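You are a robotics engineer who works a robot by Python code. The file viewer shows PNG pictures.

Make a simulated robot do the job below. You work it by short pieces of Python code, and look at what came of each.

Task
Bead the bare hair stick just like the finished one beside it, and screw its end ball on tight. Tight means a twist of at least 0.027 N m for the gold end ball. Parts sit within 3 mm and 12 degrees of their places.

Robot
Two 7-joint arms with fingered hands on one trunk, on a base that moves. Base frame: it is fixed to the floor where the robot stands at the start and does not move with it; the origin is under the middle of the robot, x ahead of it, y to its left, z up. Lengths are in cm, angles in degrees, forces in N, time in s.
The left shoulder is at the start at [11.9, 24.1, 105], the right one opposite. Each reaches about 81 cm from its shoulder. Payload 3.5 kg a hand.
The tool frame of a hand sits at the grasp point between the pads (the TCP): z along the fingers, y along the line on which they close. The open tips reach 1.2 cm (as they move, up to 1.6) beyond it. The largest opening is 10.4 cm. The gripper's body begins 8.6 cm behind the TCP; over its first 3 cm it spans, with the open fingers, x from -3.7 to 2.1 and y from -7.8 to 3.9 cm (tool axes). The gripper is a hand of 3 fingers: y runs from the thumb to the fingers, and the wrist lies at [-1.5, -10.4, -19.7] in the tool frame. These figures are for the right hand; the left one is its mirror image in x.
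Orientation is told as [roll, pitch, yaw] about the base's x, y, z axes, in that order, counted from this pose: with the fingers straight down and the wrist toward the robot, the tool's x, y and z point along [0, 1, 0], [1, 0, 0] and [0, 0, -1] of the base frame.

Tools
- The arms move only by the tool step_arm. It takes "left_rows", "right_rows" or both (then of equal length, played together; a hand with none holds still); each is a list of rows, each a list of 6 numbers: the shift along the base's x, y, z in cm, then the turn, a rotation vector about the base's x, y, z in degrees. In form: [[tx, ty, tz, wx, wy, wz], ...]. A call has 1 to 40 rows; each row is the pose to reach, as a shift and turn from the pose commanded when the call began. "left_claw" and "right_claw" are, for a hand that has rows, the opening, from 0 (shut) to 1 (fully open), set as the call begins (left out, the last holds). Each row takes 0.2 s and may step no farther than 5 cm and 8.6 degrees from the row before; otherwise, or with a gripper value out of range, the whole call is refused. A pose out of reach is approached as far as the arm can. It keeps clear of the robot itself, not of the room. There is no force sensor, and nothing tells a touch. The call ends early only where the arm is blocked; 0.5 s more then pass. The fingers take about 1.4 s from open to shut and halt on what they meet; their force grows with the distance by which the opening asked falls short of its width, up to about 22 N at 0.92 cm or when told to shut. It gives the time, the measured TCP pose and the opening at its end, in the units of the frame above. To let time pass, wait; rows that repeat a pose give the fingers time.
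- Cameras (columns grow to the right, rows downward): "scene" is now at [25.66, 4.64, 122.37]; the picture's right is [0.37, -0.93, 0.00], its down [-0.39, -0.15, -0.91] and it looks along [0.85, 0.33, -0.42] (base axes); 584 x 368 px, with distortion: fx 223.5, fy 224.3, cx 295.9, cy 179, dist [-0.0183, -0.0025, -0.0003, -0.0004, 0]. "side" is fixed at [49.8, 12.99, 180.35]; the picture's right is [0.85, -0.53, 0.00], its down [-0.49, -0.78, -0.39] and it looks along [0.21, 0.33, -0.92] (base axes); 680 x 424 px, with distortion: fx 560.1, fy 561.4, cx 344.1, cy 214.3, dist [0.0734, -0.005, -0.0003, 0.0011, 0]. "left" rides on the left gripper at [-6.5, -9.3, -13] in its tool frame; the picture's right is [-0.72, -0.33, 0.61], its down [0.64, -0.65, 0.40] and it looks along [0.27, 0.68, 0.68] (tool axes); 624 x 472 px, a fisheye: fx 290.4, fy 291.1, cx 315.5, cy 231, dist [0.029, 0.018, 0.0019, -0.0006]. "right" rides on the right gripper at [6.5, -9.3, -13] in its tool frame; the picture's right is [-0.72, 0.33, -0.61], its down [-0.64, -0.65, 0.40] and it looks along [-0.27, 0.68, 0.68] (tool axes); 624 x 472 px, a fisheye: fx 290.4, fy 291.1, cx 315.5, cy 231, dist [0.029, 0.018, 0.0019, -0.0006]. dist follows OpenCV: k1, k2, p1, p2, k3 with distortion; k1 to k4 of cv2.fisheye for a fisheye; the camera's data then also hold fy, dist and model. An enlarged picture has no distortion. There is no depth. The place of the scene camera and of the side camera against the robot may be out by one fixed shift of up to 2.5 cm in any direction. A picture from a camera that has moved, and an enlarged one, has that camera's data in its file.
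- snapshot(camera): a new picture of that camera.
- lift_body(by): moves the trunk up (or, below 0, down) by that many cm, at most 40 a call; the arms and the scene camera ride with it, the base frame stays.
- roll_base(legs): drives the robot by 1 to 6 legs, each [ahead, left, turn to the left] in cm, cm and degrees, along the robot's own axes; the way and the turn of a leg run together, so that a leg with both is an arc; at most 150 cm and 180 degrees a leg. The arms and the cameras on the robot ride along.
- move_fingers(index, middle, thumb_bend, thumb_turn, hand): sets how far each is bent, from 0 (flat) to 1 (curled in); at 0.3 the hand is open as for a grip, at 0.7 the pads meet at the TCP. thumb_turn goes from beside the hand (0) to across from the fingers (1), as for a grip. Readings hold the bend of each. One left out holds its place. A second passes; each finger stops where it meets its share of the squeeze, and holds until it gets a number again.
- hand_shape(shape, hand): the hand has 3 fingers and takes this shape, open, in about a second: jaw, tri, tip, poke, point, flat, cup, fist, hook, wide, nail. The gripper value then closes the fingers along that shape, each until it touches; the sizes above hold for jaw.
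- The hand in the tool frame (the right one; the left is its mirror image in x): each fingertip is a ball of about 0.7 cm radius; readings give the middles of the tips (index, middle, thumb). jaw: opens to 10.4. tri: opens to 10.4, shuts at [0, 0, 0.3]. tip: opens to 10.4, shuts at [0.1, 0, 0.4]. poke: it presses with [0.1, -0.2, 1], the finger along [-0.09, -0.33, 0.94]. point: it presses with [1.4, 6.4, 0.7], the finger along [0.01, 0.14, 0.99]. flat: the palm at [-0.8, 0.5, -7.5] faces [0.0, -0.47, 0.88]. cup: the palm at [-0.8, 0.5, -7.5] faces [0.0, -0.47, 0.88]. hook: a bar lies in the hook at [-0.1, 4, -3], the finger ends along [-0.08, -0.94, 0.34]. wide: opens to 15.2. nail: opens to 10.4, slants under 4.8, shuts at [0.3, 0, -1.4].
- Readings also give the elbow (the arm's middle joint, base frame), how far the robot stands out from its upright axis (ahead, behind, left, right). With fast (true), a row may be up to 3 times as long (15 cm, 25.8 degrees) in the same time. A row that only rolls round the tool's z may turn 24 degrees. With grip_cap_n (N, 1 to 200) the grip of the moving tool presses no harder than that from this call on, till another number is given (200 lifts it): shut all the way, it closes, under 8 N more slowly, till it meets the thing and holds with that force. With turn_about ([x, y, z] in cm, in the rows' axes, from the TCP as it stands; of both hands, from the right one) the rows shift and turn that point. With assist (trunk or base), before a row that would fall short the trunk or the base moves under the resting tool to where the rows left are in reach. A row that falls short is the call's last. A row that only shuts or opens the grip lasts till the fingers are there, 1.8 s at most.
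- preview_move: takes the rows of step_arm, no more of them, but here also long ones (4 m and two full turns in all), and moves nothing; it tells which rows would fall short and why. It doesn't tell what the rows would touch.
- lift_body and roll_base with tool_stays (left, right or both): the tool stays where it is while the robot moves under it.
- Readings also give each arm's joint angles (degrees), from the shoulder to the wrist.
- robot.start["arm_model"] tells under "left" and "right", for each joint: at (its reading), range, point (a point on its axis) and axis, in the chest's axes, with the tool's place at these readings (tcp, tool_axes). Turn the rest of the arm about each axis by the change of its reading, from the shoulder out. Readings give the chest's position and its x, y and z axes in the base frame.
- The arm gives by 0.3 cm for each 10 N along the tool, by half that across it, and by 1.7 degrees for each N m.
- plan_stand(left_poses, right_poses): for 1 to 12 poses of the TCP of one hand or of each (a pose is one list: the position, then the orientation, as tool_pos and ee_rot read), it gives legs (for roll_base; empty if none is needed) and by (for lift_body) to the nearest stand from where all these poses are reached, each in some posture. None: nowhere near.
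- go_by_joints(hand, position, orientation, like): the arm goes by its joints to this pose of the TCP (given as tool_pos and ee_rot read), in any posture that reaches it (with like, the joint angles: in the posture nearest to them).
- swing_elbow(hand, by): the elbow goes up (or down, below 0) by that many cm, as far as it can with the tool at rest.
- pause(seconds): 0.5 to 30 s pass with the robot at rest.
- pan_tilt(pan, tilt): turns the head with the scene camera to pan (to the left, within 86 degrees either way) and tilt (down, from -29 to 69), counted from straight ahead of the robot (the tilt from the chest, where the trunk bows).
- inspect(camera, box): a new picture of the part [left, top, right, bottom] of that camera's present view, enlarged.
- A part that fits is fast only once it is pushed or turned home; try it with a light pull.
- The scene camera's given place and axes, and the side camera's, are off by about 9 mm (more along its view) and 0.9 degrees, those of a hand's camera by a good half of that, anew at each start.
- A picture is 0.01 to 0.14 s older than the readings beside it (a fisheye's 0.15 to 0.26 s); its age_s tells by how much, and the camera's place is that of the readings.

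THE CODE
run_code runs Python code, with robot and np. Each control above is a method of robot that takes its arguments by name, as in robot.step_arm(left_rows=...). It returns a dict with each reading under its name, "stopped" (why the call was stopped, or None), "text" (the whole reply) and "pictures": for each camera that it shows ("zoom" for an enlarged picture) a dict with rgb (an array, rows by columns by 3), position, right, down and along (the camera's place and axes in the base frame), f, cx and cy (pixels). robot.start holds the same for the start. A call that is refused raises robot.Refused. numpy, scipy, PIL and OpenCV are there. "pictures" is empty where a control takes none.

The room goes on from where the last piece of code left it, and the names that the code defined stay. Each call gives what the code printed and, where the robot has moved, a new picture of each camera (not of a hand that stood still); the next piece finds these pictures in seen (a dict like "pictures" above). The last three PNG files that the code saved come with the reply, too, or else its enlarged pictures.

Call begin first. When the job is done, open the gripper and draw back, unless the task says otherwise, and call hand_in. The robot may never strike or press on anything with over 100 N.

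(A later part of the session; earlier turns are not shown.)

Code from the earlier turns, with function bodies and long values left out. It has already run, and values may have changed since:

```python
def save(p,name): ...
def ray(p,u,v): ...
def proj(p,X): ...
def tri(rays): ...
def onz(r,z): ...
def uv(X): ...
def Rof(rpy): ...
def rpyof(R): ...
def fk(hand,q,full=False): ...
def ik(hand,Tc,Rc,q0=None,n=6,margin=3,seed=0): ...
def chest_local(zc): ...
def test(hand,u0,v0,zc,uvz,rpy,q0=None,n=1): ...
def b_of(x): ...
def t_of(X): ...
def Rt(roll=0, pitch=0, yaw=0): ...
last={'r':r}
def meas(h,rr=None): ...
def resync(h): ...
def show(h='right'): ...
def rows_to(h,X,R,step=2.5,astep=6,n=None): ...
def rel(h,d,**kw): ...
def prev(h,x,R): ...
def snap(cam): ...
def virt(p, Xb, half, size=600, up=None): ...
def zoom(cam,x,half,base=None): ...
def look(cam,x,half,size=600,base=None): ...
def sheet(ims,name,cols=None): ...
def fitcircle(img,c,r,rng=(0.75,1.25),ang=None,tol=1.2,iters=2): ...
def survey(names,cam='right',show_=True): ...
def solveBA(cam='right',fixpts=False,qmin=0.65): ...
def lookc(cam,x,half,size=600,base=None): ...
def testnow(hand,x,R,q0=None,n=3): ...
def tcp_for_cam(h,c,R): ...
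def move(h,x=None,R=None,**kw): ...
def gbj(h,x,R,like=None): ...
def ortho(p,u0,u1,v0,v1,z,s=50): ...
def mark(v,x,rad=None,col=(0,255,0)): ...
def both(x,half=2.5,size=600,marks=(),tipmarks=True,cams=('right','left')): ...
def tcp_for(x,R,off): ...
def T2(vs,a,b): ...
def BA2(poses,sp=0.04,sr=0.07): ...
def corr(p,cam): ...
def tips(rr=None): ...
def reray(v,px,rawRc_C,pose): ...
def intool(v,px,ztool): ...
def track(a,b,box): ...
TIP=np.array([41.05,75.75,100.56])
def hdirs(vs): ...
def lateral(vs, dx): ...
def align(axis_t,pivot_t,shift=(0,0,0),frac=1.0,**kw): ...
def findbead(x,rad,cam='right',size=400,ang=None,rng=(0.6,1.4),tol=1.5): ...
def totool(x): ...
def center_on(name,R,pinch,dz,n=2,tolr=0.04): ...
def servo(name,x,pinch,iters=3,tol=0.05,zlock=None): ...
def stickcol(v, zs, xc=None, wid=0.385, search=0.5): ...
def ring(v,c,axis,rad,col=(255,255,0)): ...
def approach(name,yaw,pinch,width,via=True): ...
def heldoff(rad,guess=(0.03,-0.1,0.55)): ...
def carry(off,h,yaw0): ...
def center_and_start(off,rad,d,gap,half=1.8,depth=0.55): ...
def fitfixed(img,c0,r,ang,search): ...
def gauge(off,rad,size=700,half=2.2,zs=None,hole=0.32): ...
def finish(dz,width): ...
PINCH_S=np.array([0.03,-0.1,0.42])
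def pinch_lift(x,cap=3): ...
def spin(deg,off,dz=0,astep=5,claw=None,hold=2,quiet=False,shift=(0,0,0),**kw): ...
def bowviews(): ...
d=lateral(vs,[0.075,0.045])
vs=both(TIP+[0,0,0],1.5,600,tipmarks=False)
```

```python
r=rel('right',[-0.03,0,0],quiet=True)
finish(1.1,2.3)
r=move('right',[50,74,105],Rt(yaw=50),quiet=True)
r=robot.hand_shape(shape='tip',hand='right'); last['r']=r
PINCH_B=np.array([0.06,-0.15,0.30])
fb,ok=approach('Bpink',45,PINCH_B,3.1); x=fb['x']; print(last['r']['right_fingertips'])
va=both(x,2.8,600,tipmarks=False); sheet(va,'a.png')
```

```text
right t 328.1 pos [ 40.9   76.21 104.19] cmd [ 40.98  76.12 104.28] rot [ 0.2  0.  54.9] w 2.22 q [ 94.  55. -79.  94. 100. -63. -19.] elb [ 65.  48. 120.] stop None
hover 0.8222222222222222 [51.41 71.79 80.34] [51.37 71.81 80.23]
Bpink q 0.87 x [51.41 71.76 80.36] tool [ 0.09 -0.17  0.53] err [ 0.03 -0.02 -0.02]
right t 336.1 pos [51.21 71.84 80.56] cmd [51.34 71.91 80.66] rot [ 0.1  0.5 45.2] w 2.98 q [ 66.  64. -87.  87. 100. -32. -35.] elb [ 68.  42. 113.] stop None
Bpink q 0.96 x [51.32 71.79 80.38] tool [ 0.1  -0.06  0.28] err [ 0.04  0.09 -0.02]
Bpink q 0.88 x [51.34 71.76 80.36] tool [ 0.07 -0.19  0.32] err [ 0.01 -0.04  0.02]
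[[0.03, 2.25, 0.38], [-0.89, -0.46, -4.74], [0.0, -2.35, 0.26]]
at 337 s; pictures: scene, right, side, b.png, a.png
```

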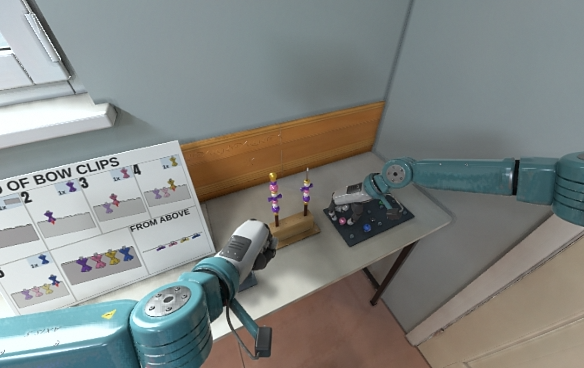

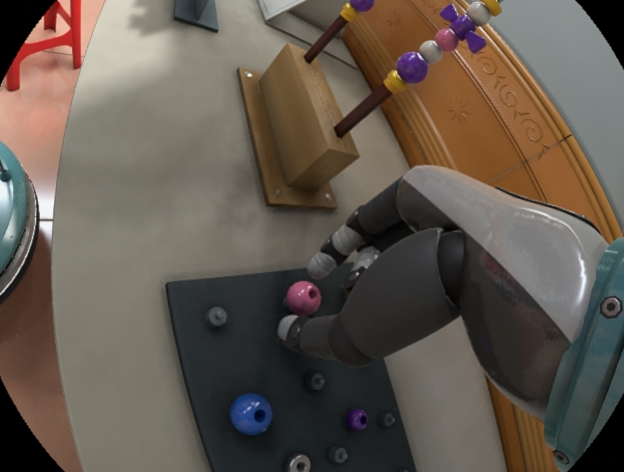

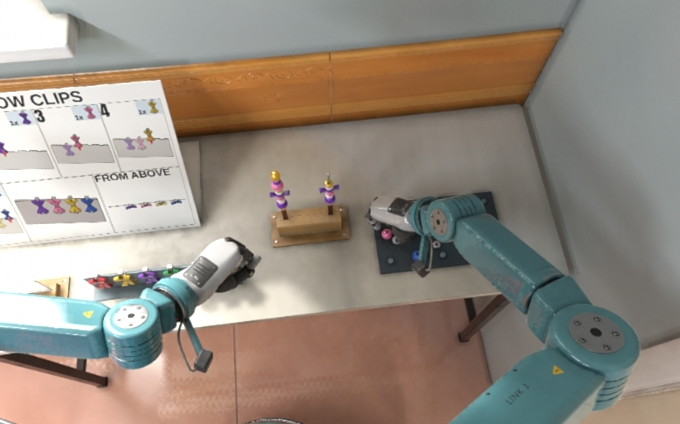

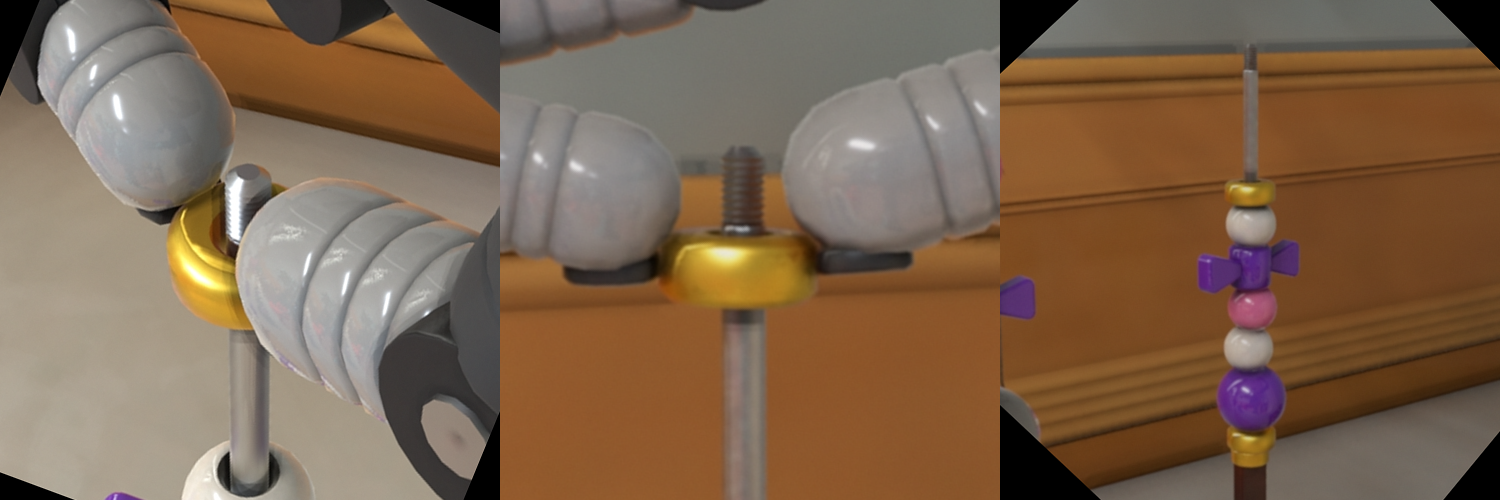

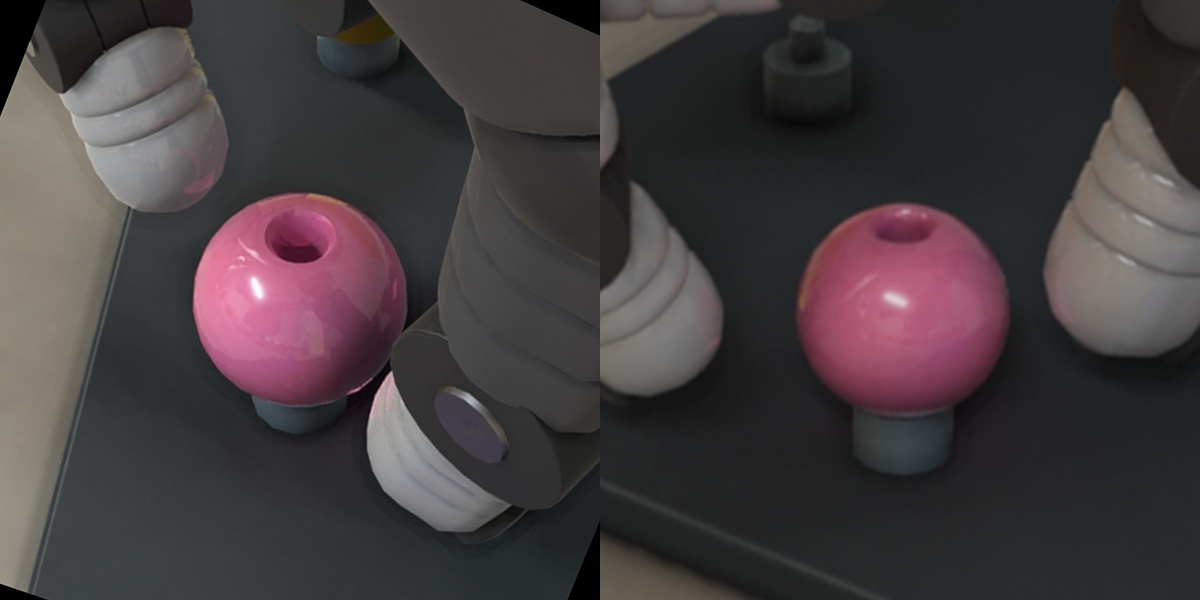

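```python
r=pinch_lift(x,cap=3.5)
off=heldoff(0.997,(0.06,-0.2,0.4))
if r['right_gripper_width']>1.0 and abs(off[2]-0.45)<0.35:
    r=carry(off,1.9,45)
    vs,d=gauge(off,0.997); sheet(vs,'a.png')
```

```text
right t 338.6 pos [51.24 71.88 80.76] cmd [51.25 71.94 80.68] rot [ 0.1  0.5 45.2] w 1.67 q [ 67.  64. -87.  87. 100. -32. -35.] elb [ 68.  42. 113.] stop None
[[-0.01, 1.49, 0.37], [-0.83, -0.36, -5.4], [-0.02, -1.58, 0.31]]
right t 339.9 pos [51.28 71.85 81.59] cmd [51.25 71.94 81.58] rot [ 0.1  0.5 45.2] w 1.67 q [ 68.  65. -87.  89.  99. -33. -34.] elb [ 68.  42. 113.] stop None
held at [0.09 0.   0.35] q 1.0
right t 347.2 pos [ 41.03  75.91 102.86] cmd [ 41.1   75.83 102.81] rot [ 0.  -0.1 54.9] w 1.68 q [ 93.  56. -81.  95.  99. -60. -19.] elb [ 65.  47. 120.] stop None
right q 2.92 stick -0.034 dx 0.009 | left q 1.95 stick 0.014 dx 0.036 | offset [ 0.02 -0.03  0.  ] centre over tip 1.69
at 347 s; pictures: scene, right, side, b.png, a.png
```

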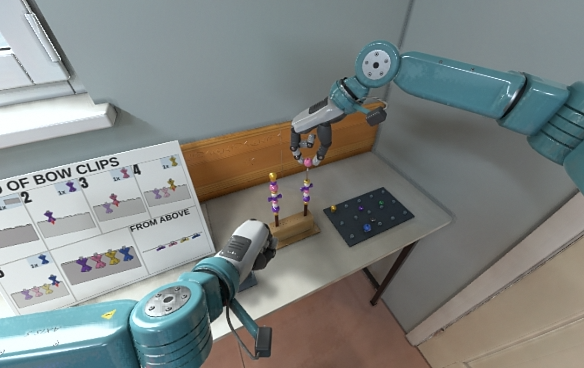

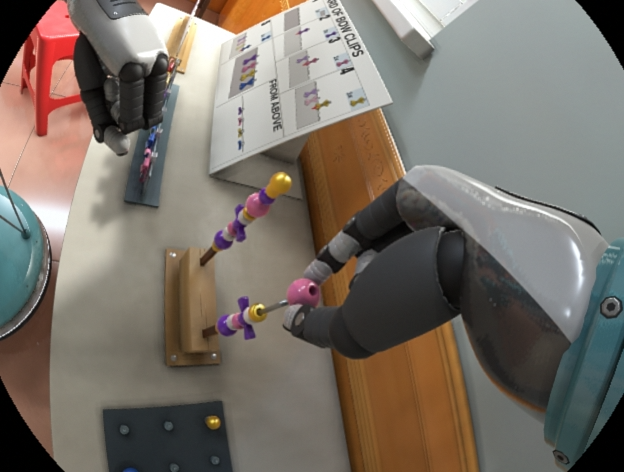

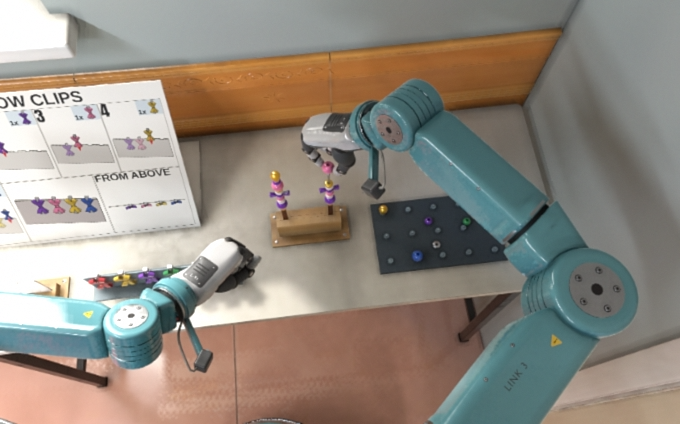

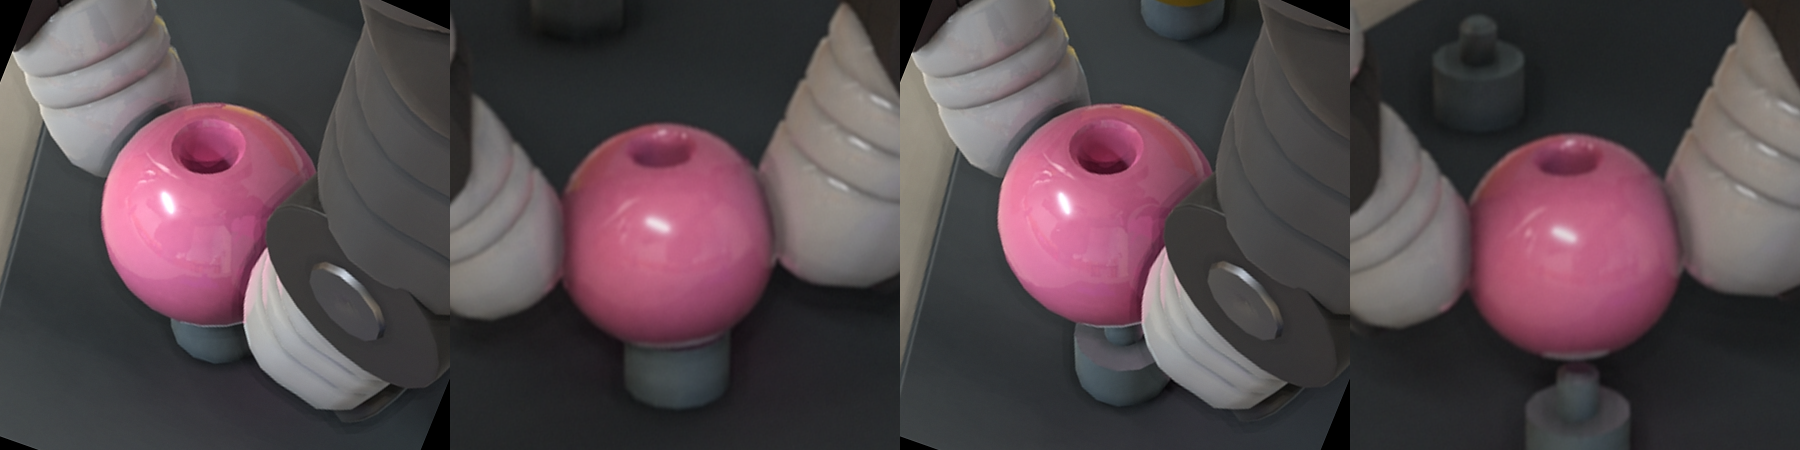

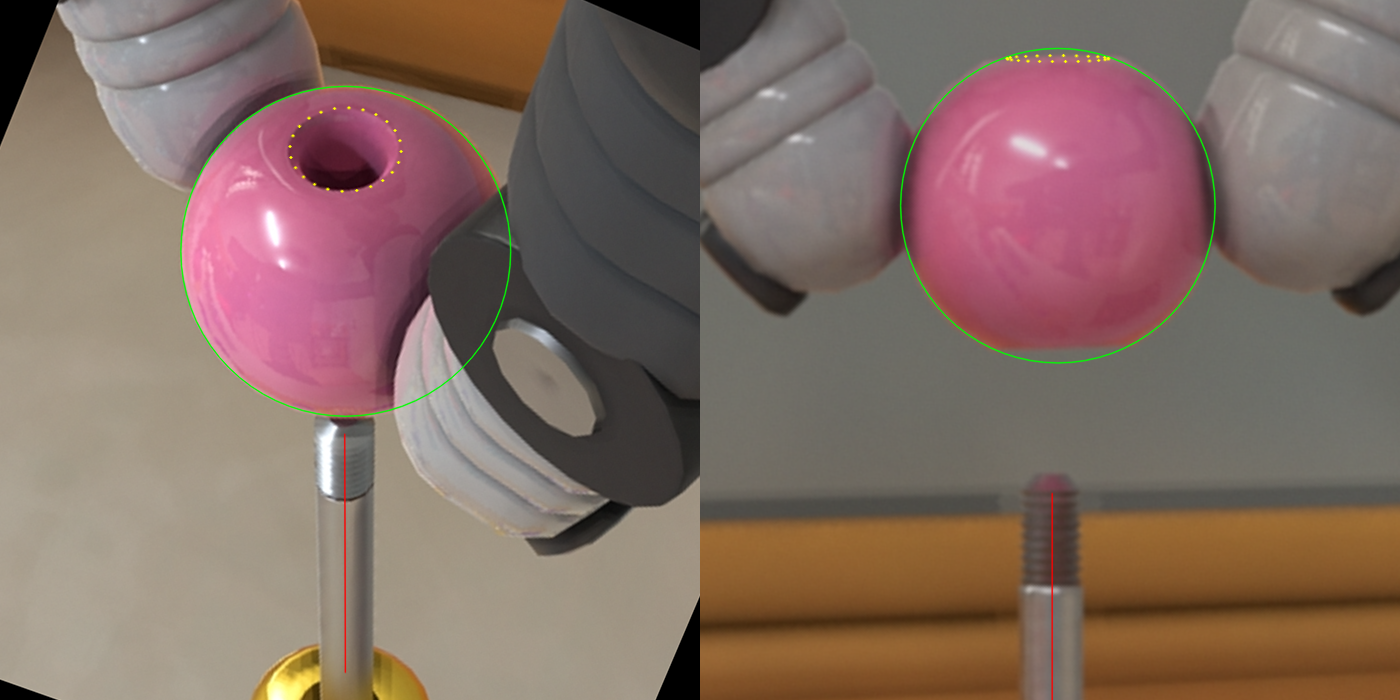

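```python
center_and_start(off,0.997,d*0.6,0.79,half=2.2)
```

```text
right q 3.03 stick -0.018 dx -0.009 | left q 2.06 stick 0.014 dx -0.003 | offset [-0.01 -0.01  0.  ] centre over tip 1.16
right t 349.6 pos [ 40.95  75.72 101.33] cmd [ 41.09  75.85 101.47] rot [ 0.  -0.1 54.9] w 1.68 q [ 91.  56. -81.  95.  98. -59. -19.] elb [ 66.  47. 119.] stop None
right q 2.97 stick 0.042 dx -0.069 | left q 1.86 stick 0.014 dx -0.003 | offset [-0.05 -0.06  0.  ] centre over tip 0.31
at 350 s; pictures: scene, right, side, a.png
```

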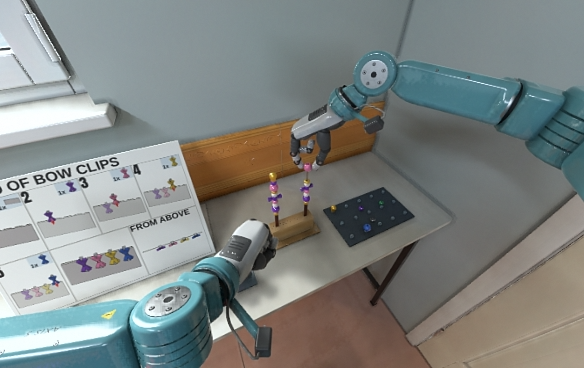

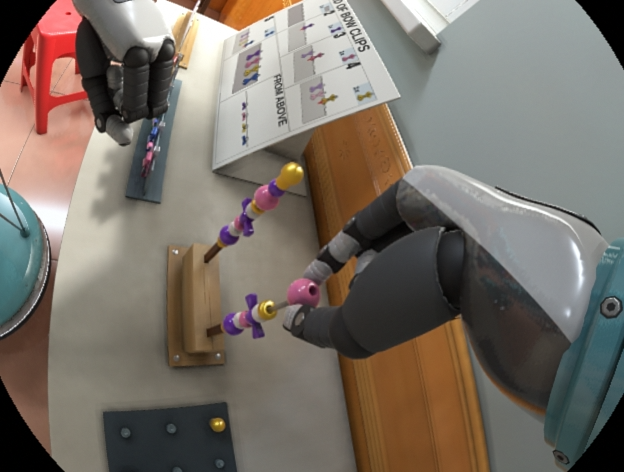

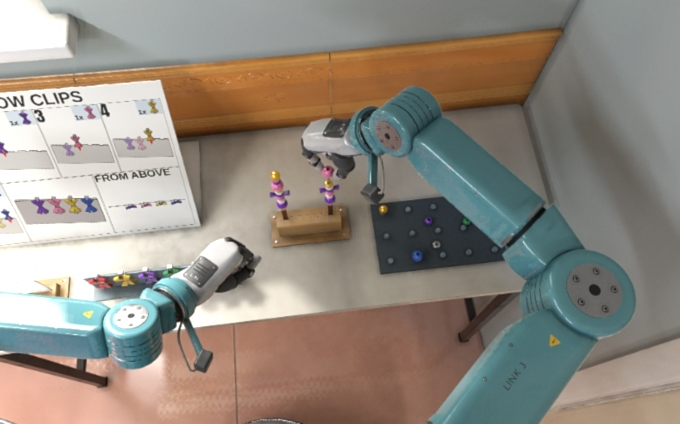

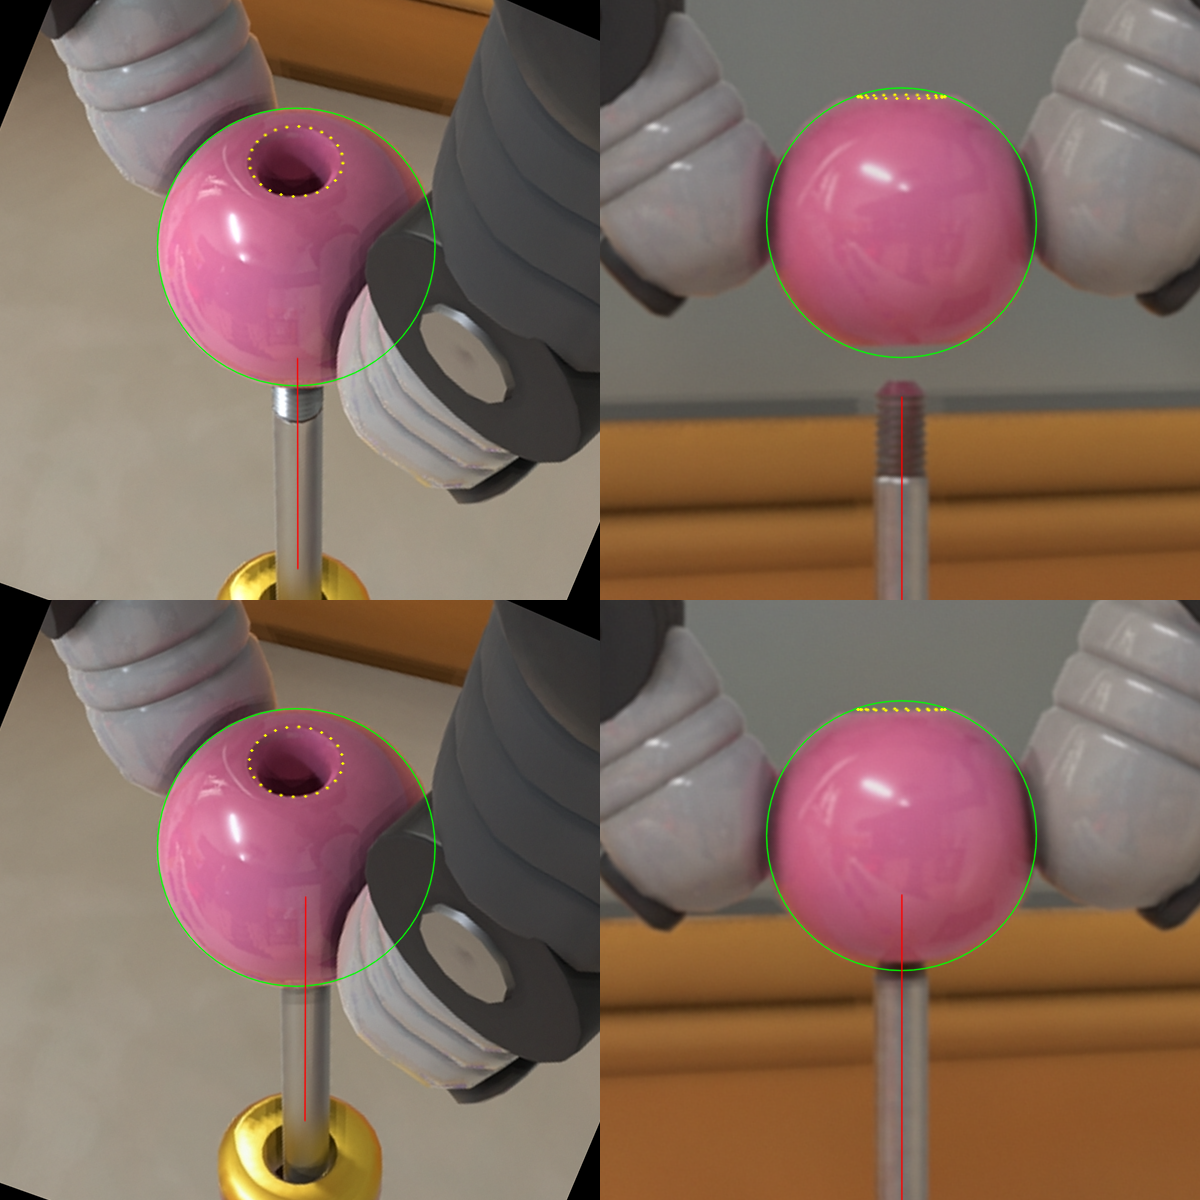

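```python
r=rel('right',[0.03,0.03,0],quiet=True)
finish(2.6,3.1)
fb,ok=approach('purple',-7,PINCH_S,2.3); x=fb['x']; print(last['r']['right_fingertips'])
va=both(x,2.8,600,tipmarks=False); sheet(va,'a.png')
```

```text
right t 357.0 pos [ 41.21  75.85 104.27] cmd [ 41.12  75.88 104.37] rot [ 0.  -0.2 54.8] w 3.07 q [ 95.  56. -81.  95. 101. -62. -18.] elb [ 66.  48. 121.] stop None
hover 0.8333333333333334 [59.77 73.97 79.42] [59.92 73.92 79.35]
purple q 0.84 x [59.8  73.97 79.41] tool [ 0.   -0.1   0.68] err [-0.03  0.    0.01]
right t 364.3 pos [59.74 74.06 79.78] cmd [59.84 74.06 79.83] rot [ 0.   0.2 -6.9] w 2.27 q [ 68.  67. -94.  91.  40. -34.  60.] elb [ 69.  41. 114.] stop None
purple q 0.81 x [59.83 73.98 79.43] tool [ 0.   -0.08  0.4 ] err [-0.03  0.02 -0.02]
[[-0.02, 1.64, 0.33], [-0.83, -0.48, -5.05], [-0.08, -1.46, 0.23]]
at 364 s; pictures: scene, right, side, b.png, a.png
```

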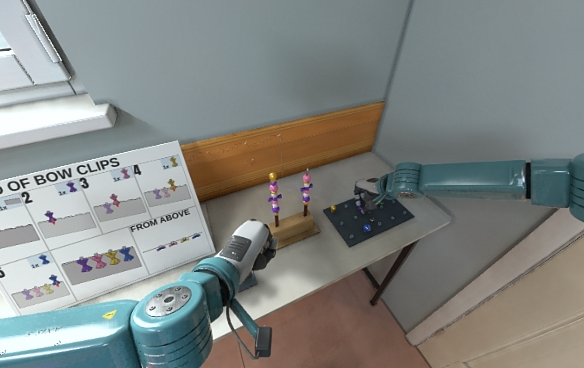

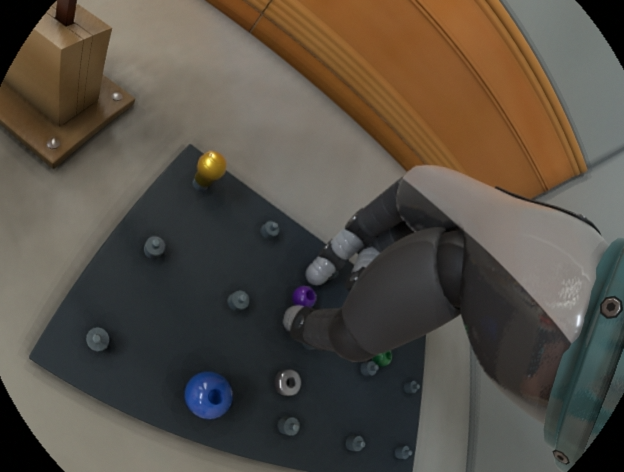

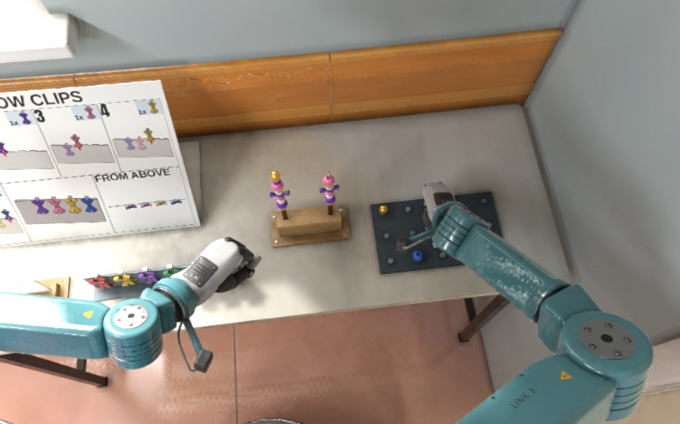

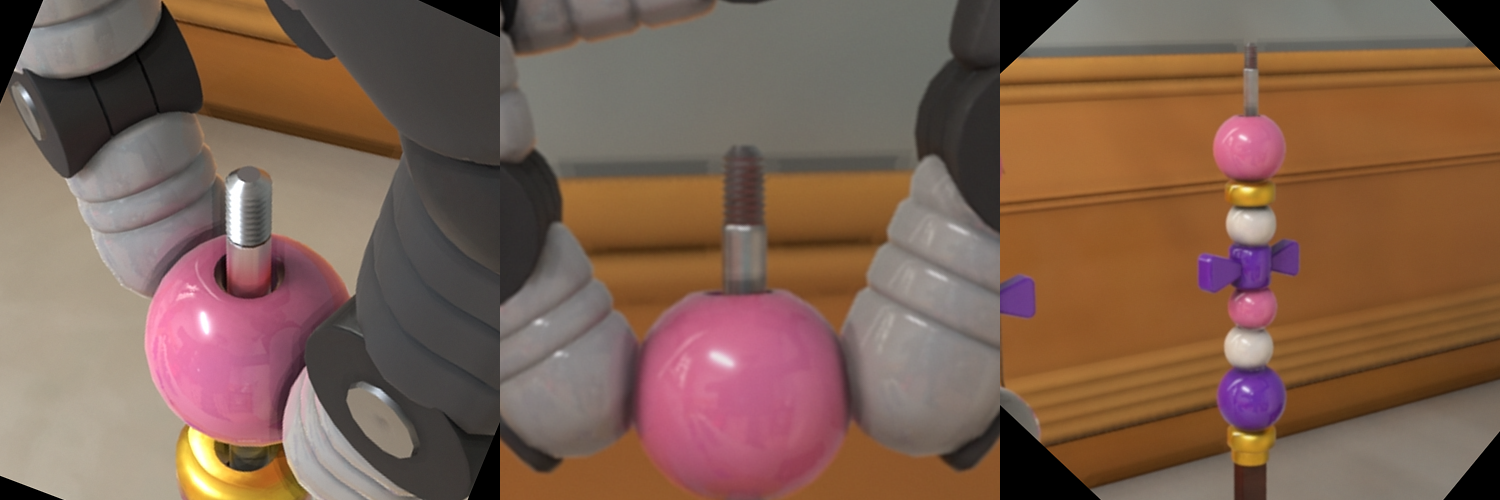

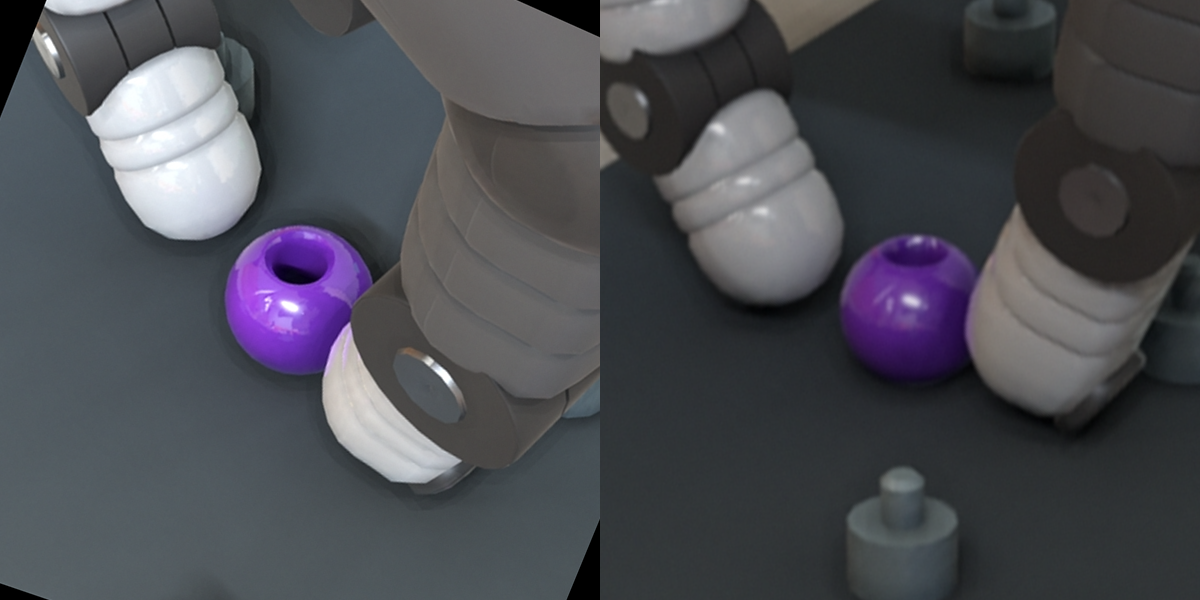

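```python
r=pinch_lift(x)
off=heldoff(0.698)
if r['right_gripper_width']>0.4 and abs(off[2]-0.5)<0.3:
    r=carry(off,1.5,-7)
    vs,d=gauge(off,0.698,half=1.8,zs=[(TIP[2]-1.6,TIP[2]-0.9),(TIP[2]-1.2,TIP[2]-0.7)]); sheet(vs,'a.png')
```

```text
right t 365.6 pos [59.87 73.95 79.88] cmd [59.84 74.06 79.83] rot [ 0.   0.1 -6.9] w 0.84 q [ 68.  67. -94.  91.  40. -35.  60.] elb [ 69.  41. 114.] stop None
[[0.11, 1.29, 0.43], [-0.79, -0.43, -5.2], [0.08, -1.13, 0.36]]
right t 366.8 pos [59.82 74.   80.59] cmd [59.84 74.06 80.73] rot [ 0.   0.2 -6.9] w 0.81 q [ 69.  68. -93.  92.  41. -36.  60.] elb [ 69.  41. 114.] stop None
held at [-0.05  0.11  0.55] q 0.8615384615384616
right t 374.6 pos [ 40.96  75.65 102.48] cmd [ 41.11  75.64 102.61] rot [-0.1  0.1 55.1] w 0.76 q [ 96.  57. -84.  96. 101. -59. -19.] elb [ 66.  48. 120.] stop None
right q 2.62 stick 0.070 dx -0.097 | left q 2.08 stick 0.006 dx -0.005 | offset [-0.07 -0.09  0.  ] centre over tip 1.27
at 375 s; pictures: scene, right, side, b.png, a.png
```

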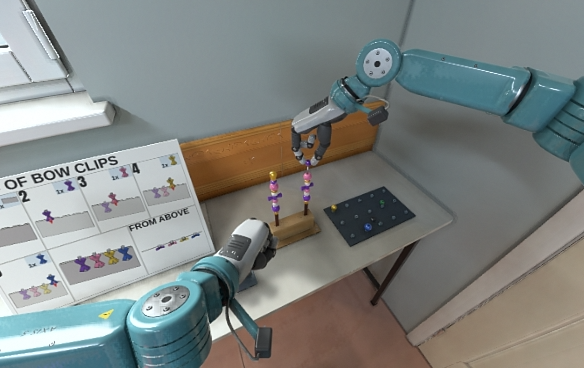

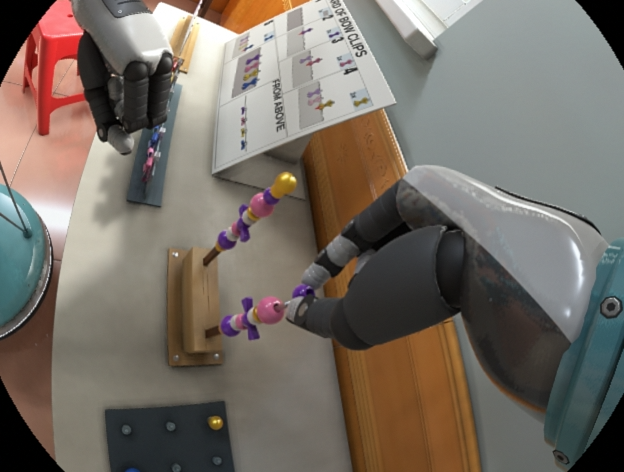

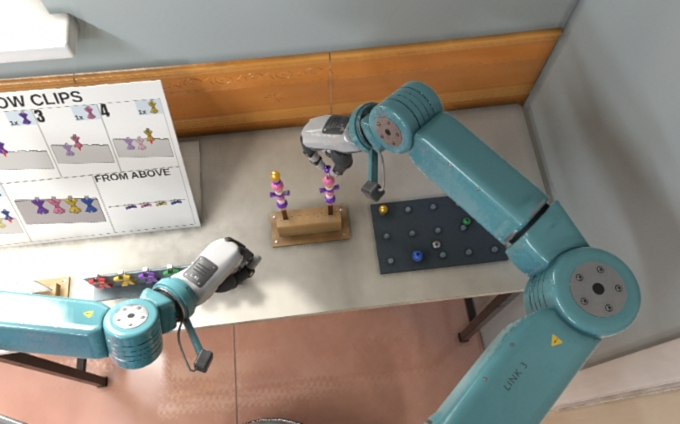

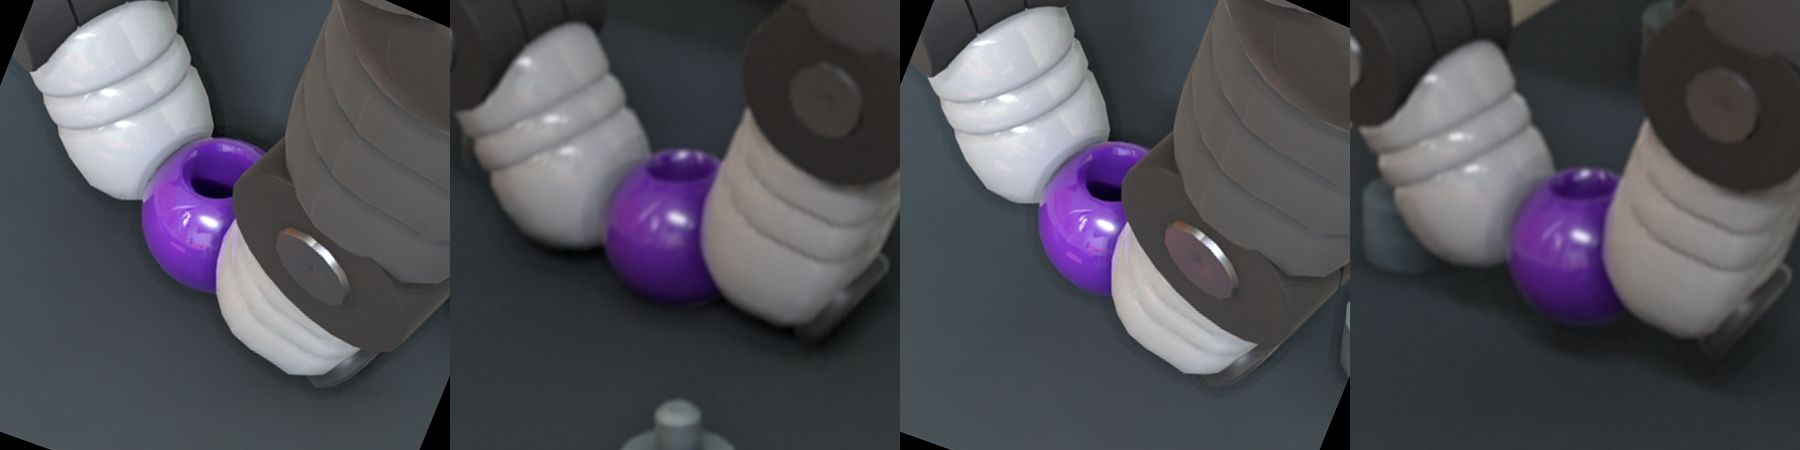

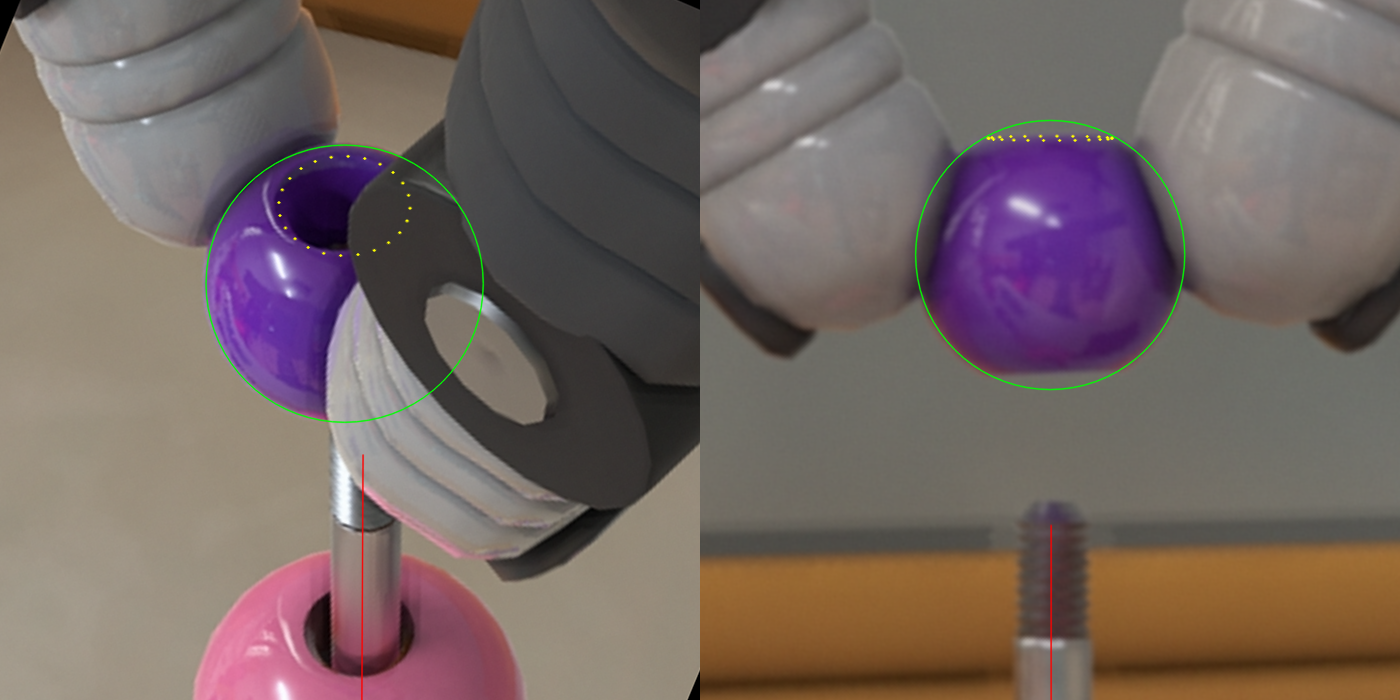

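```python
zs=[(TIP[2]-1.9,TIP[2]-1.4),(TIP[2]-1.2,TIP[2]-0.7)]
r=rel('right',-d*0.9+[0,0,-0.45],step=0.3,hold=2,quiet=True)
vs,d=gauge(off,0.698,half=1.8,zs=zs); sheet(vs,'a.png')
```

```text
right q 2.71 stick 0.018 dx 0.041 | left q 2.13 stick 0.022 dx -0.013 | offset [0.02 0.06 0.  ] centre over tip 0.89
at 376 s; pictures: scene, right, side, a.png
```

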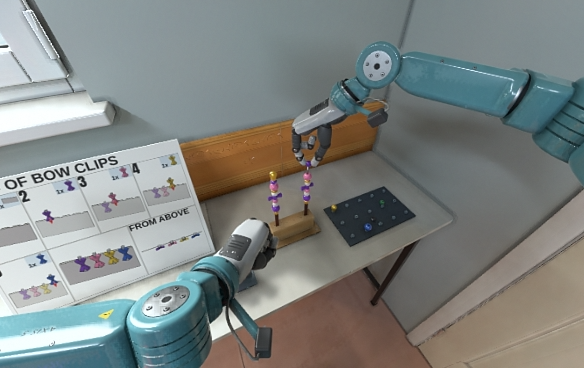

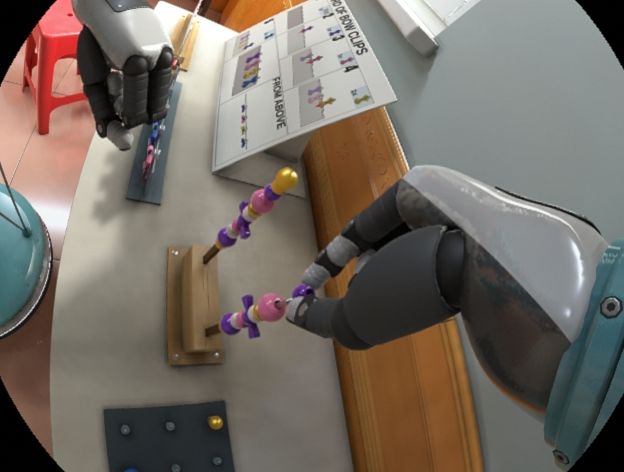

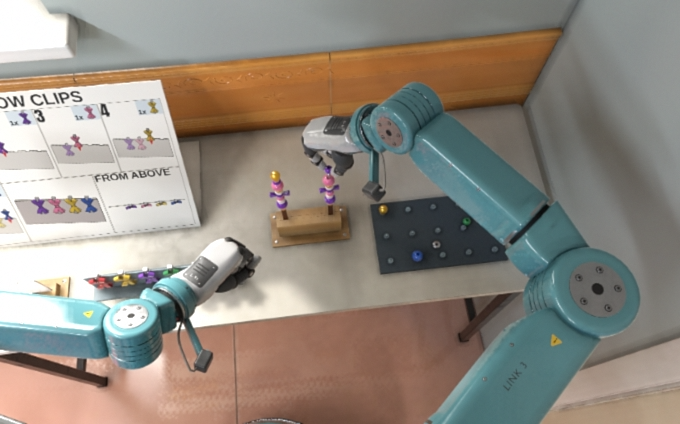

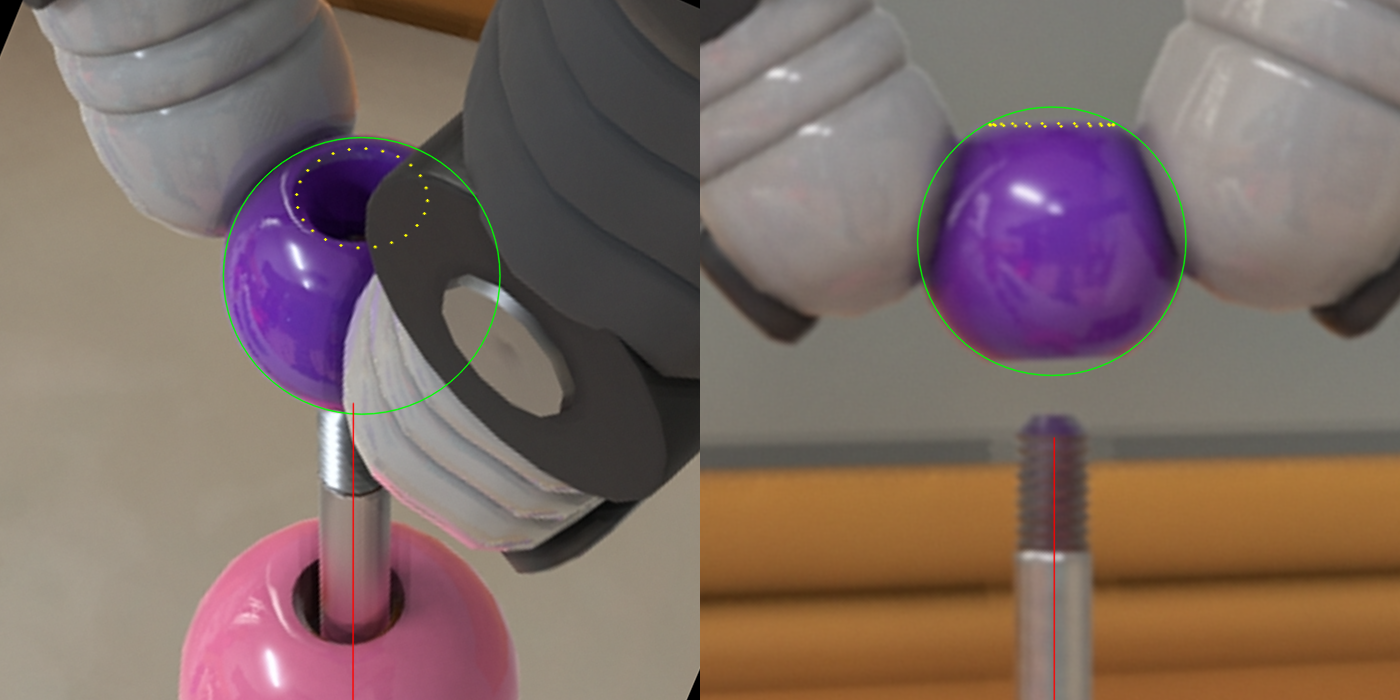

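```python
r=rel('right',-d*0.3+[0,0,-0.85],step=0.15,hold=2)
vs=both(TIP+[0,0,-0.3],2,600,tipmarks=False); sheet(vs,'a.png')
```

```text
right t 377.2 pos [ 40.92  75.59 101.34] cmd [ 41.17  75.71 101.31] rot [ 0.   0.1 55.1] w 0.77 q [ 94.  57. -85.  96. 100. -58. -19.] elb [ 66.  48. 120.] stop None
at 377 s; pictures: scene, right, side, a.png
```

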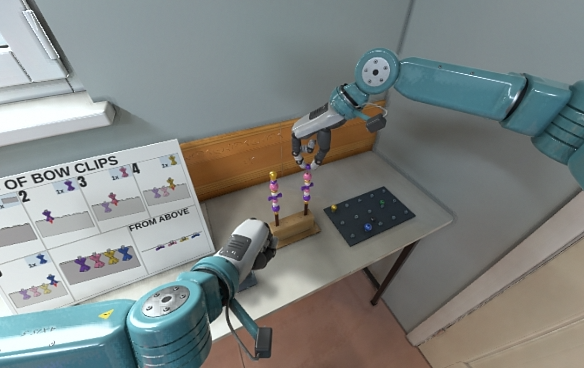

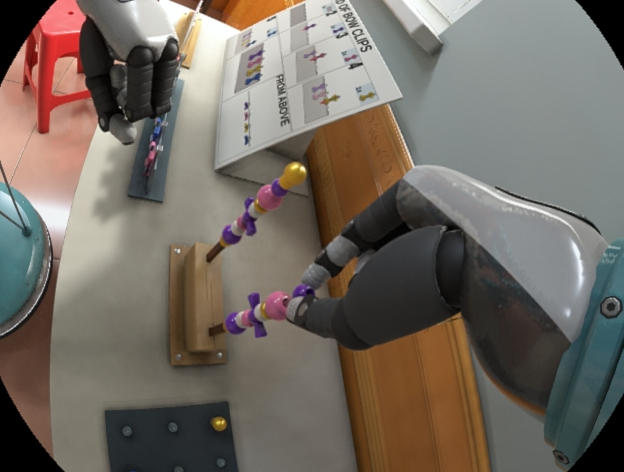

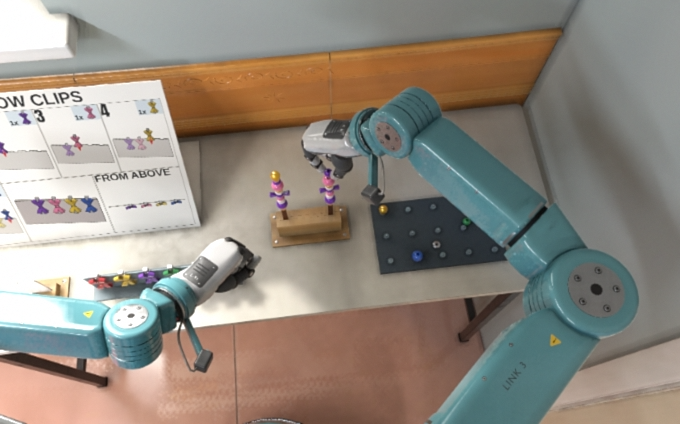

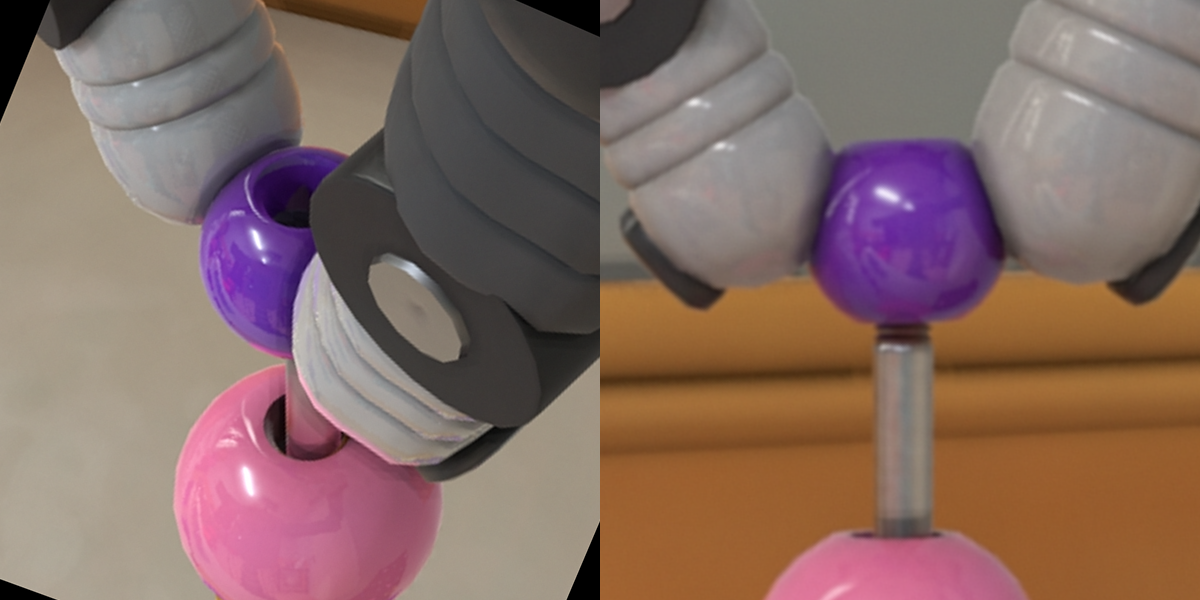

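```python
finish(1.15,2.6)
r=move('right',[46,79,107],Rt(yaw=0),hold=2)
sheet(bowviews(),'a.png')
z=robot.inspect(camera='scene',box=[255,162,325,225])['pictures']['zoom']; save(z,'c.png')
```

```text
right t 382.9 pos [ 41.03  75.69 105.68] cmd [ 41.17  75.71 105.66] rot [-0.1  0.1 55.1] w 2.47 q [ 99.  56. -83.  95. 102. -63. -18.] elb [ 66.  48. 121.] stop None
right t 385.5 pos [ 45.89  78.83 107.  ] cmd [ 46.  79. 107.] rot [ 0.  -0.2  0.1] w 2.47 q [108.  56. -91. 103.  70. -71.  50.] elb [ 66.  48. 123.] stop None
at 386 s; pictures: scene, right, side, b.png, a.png, c.png
```

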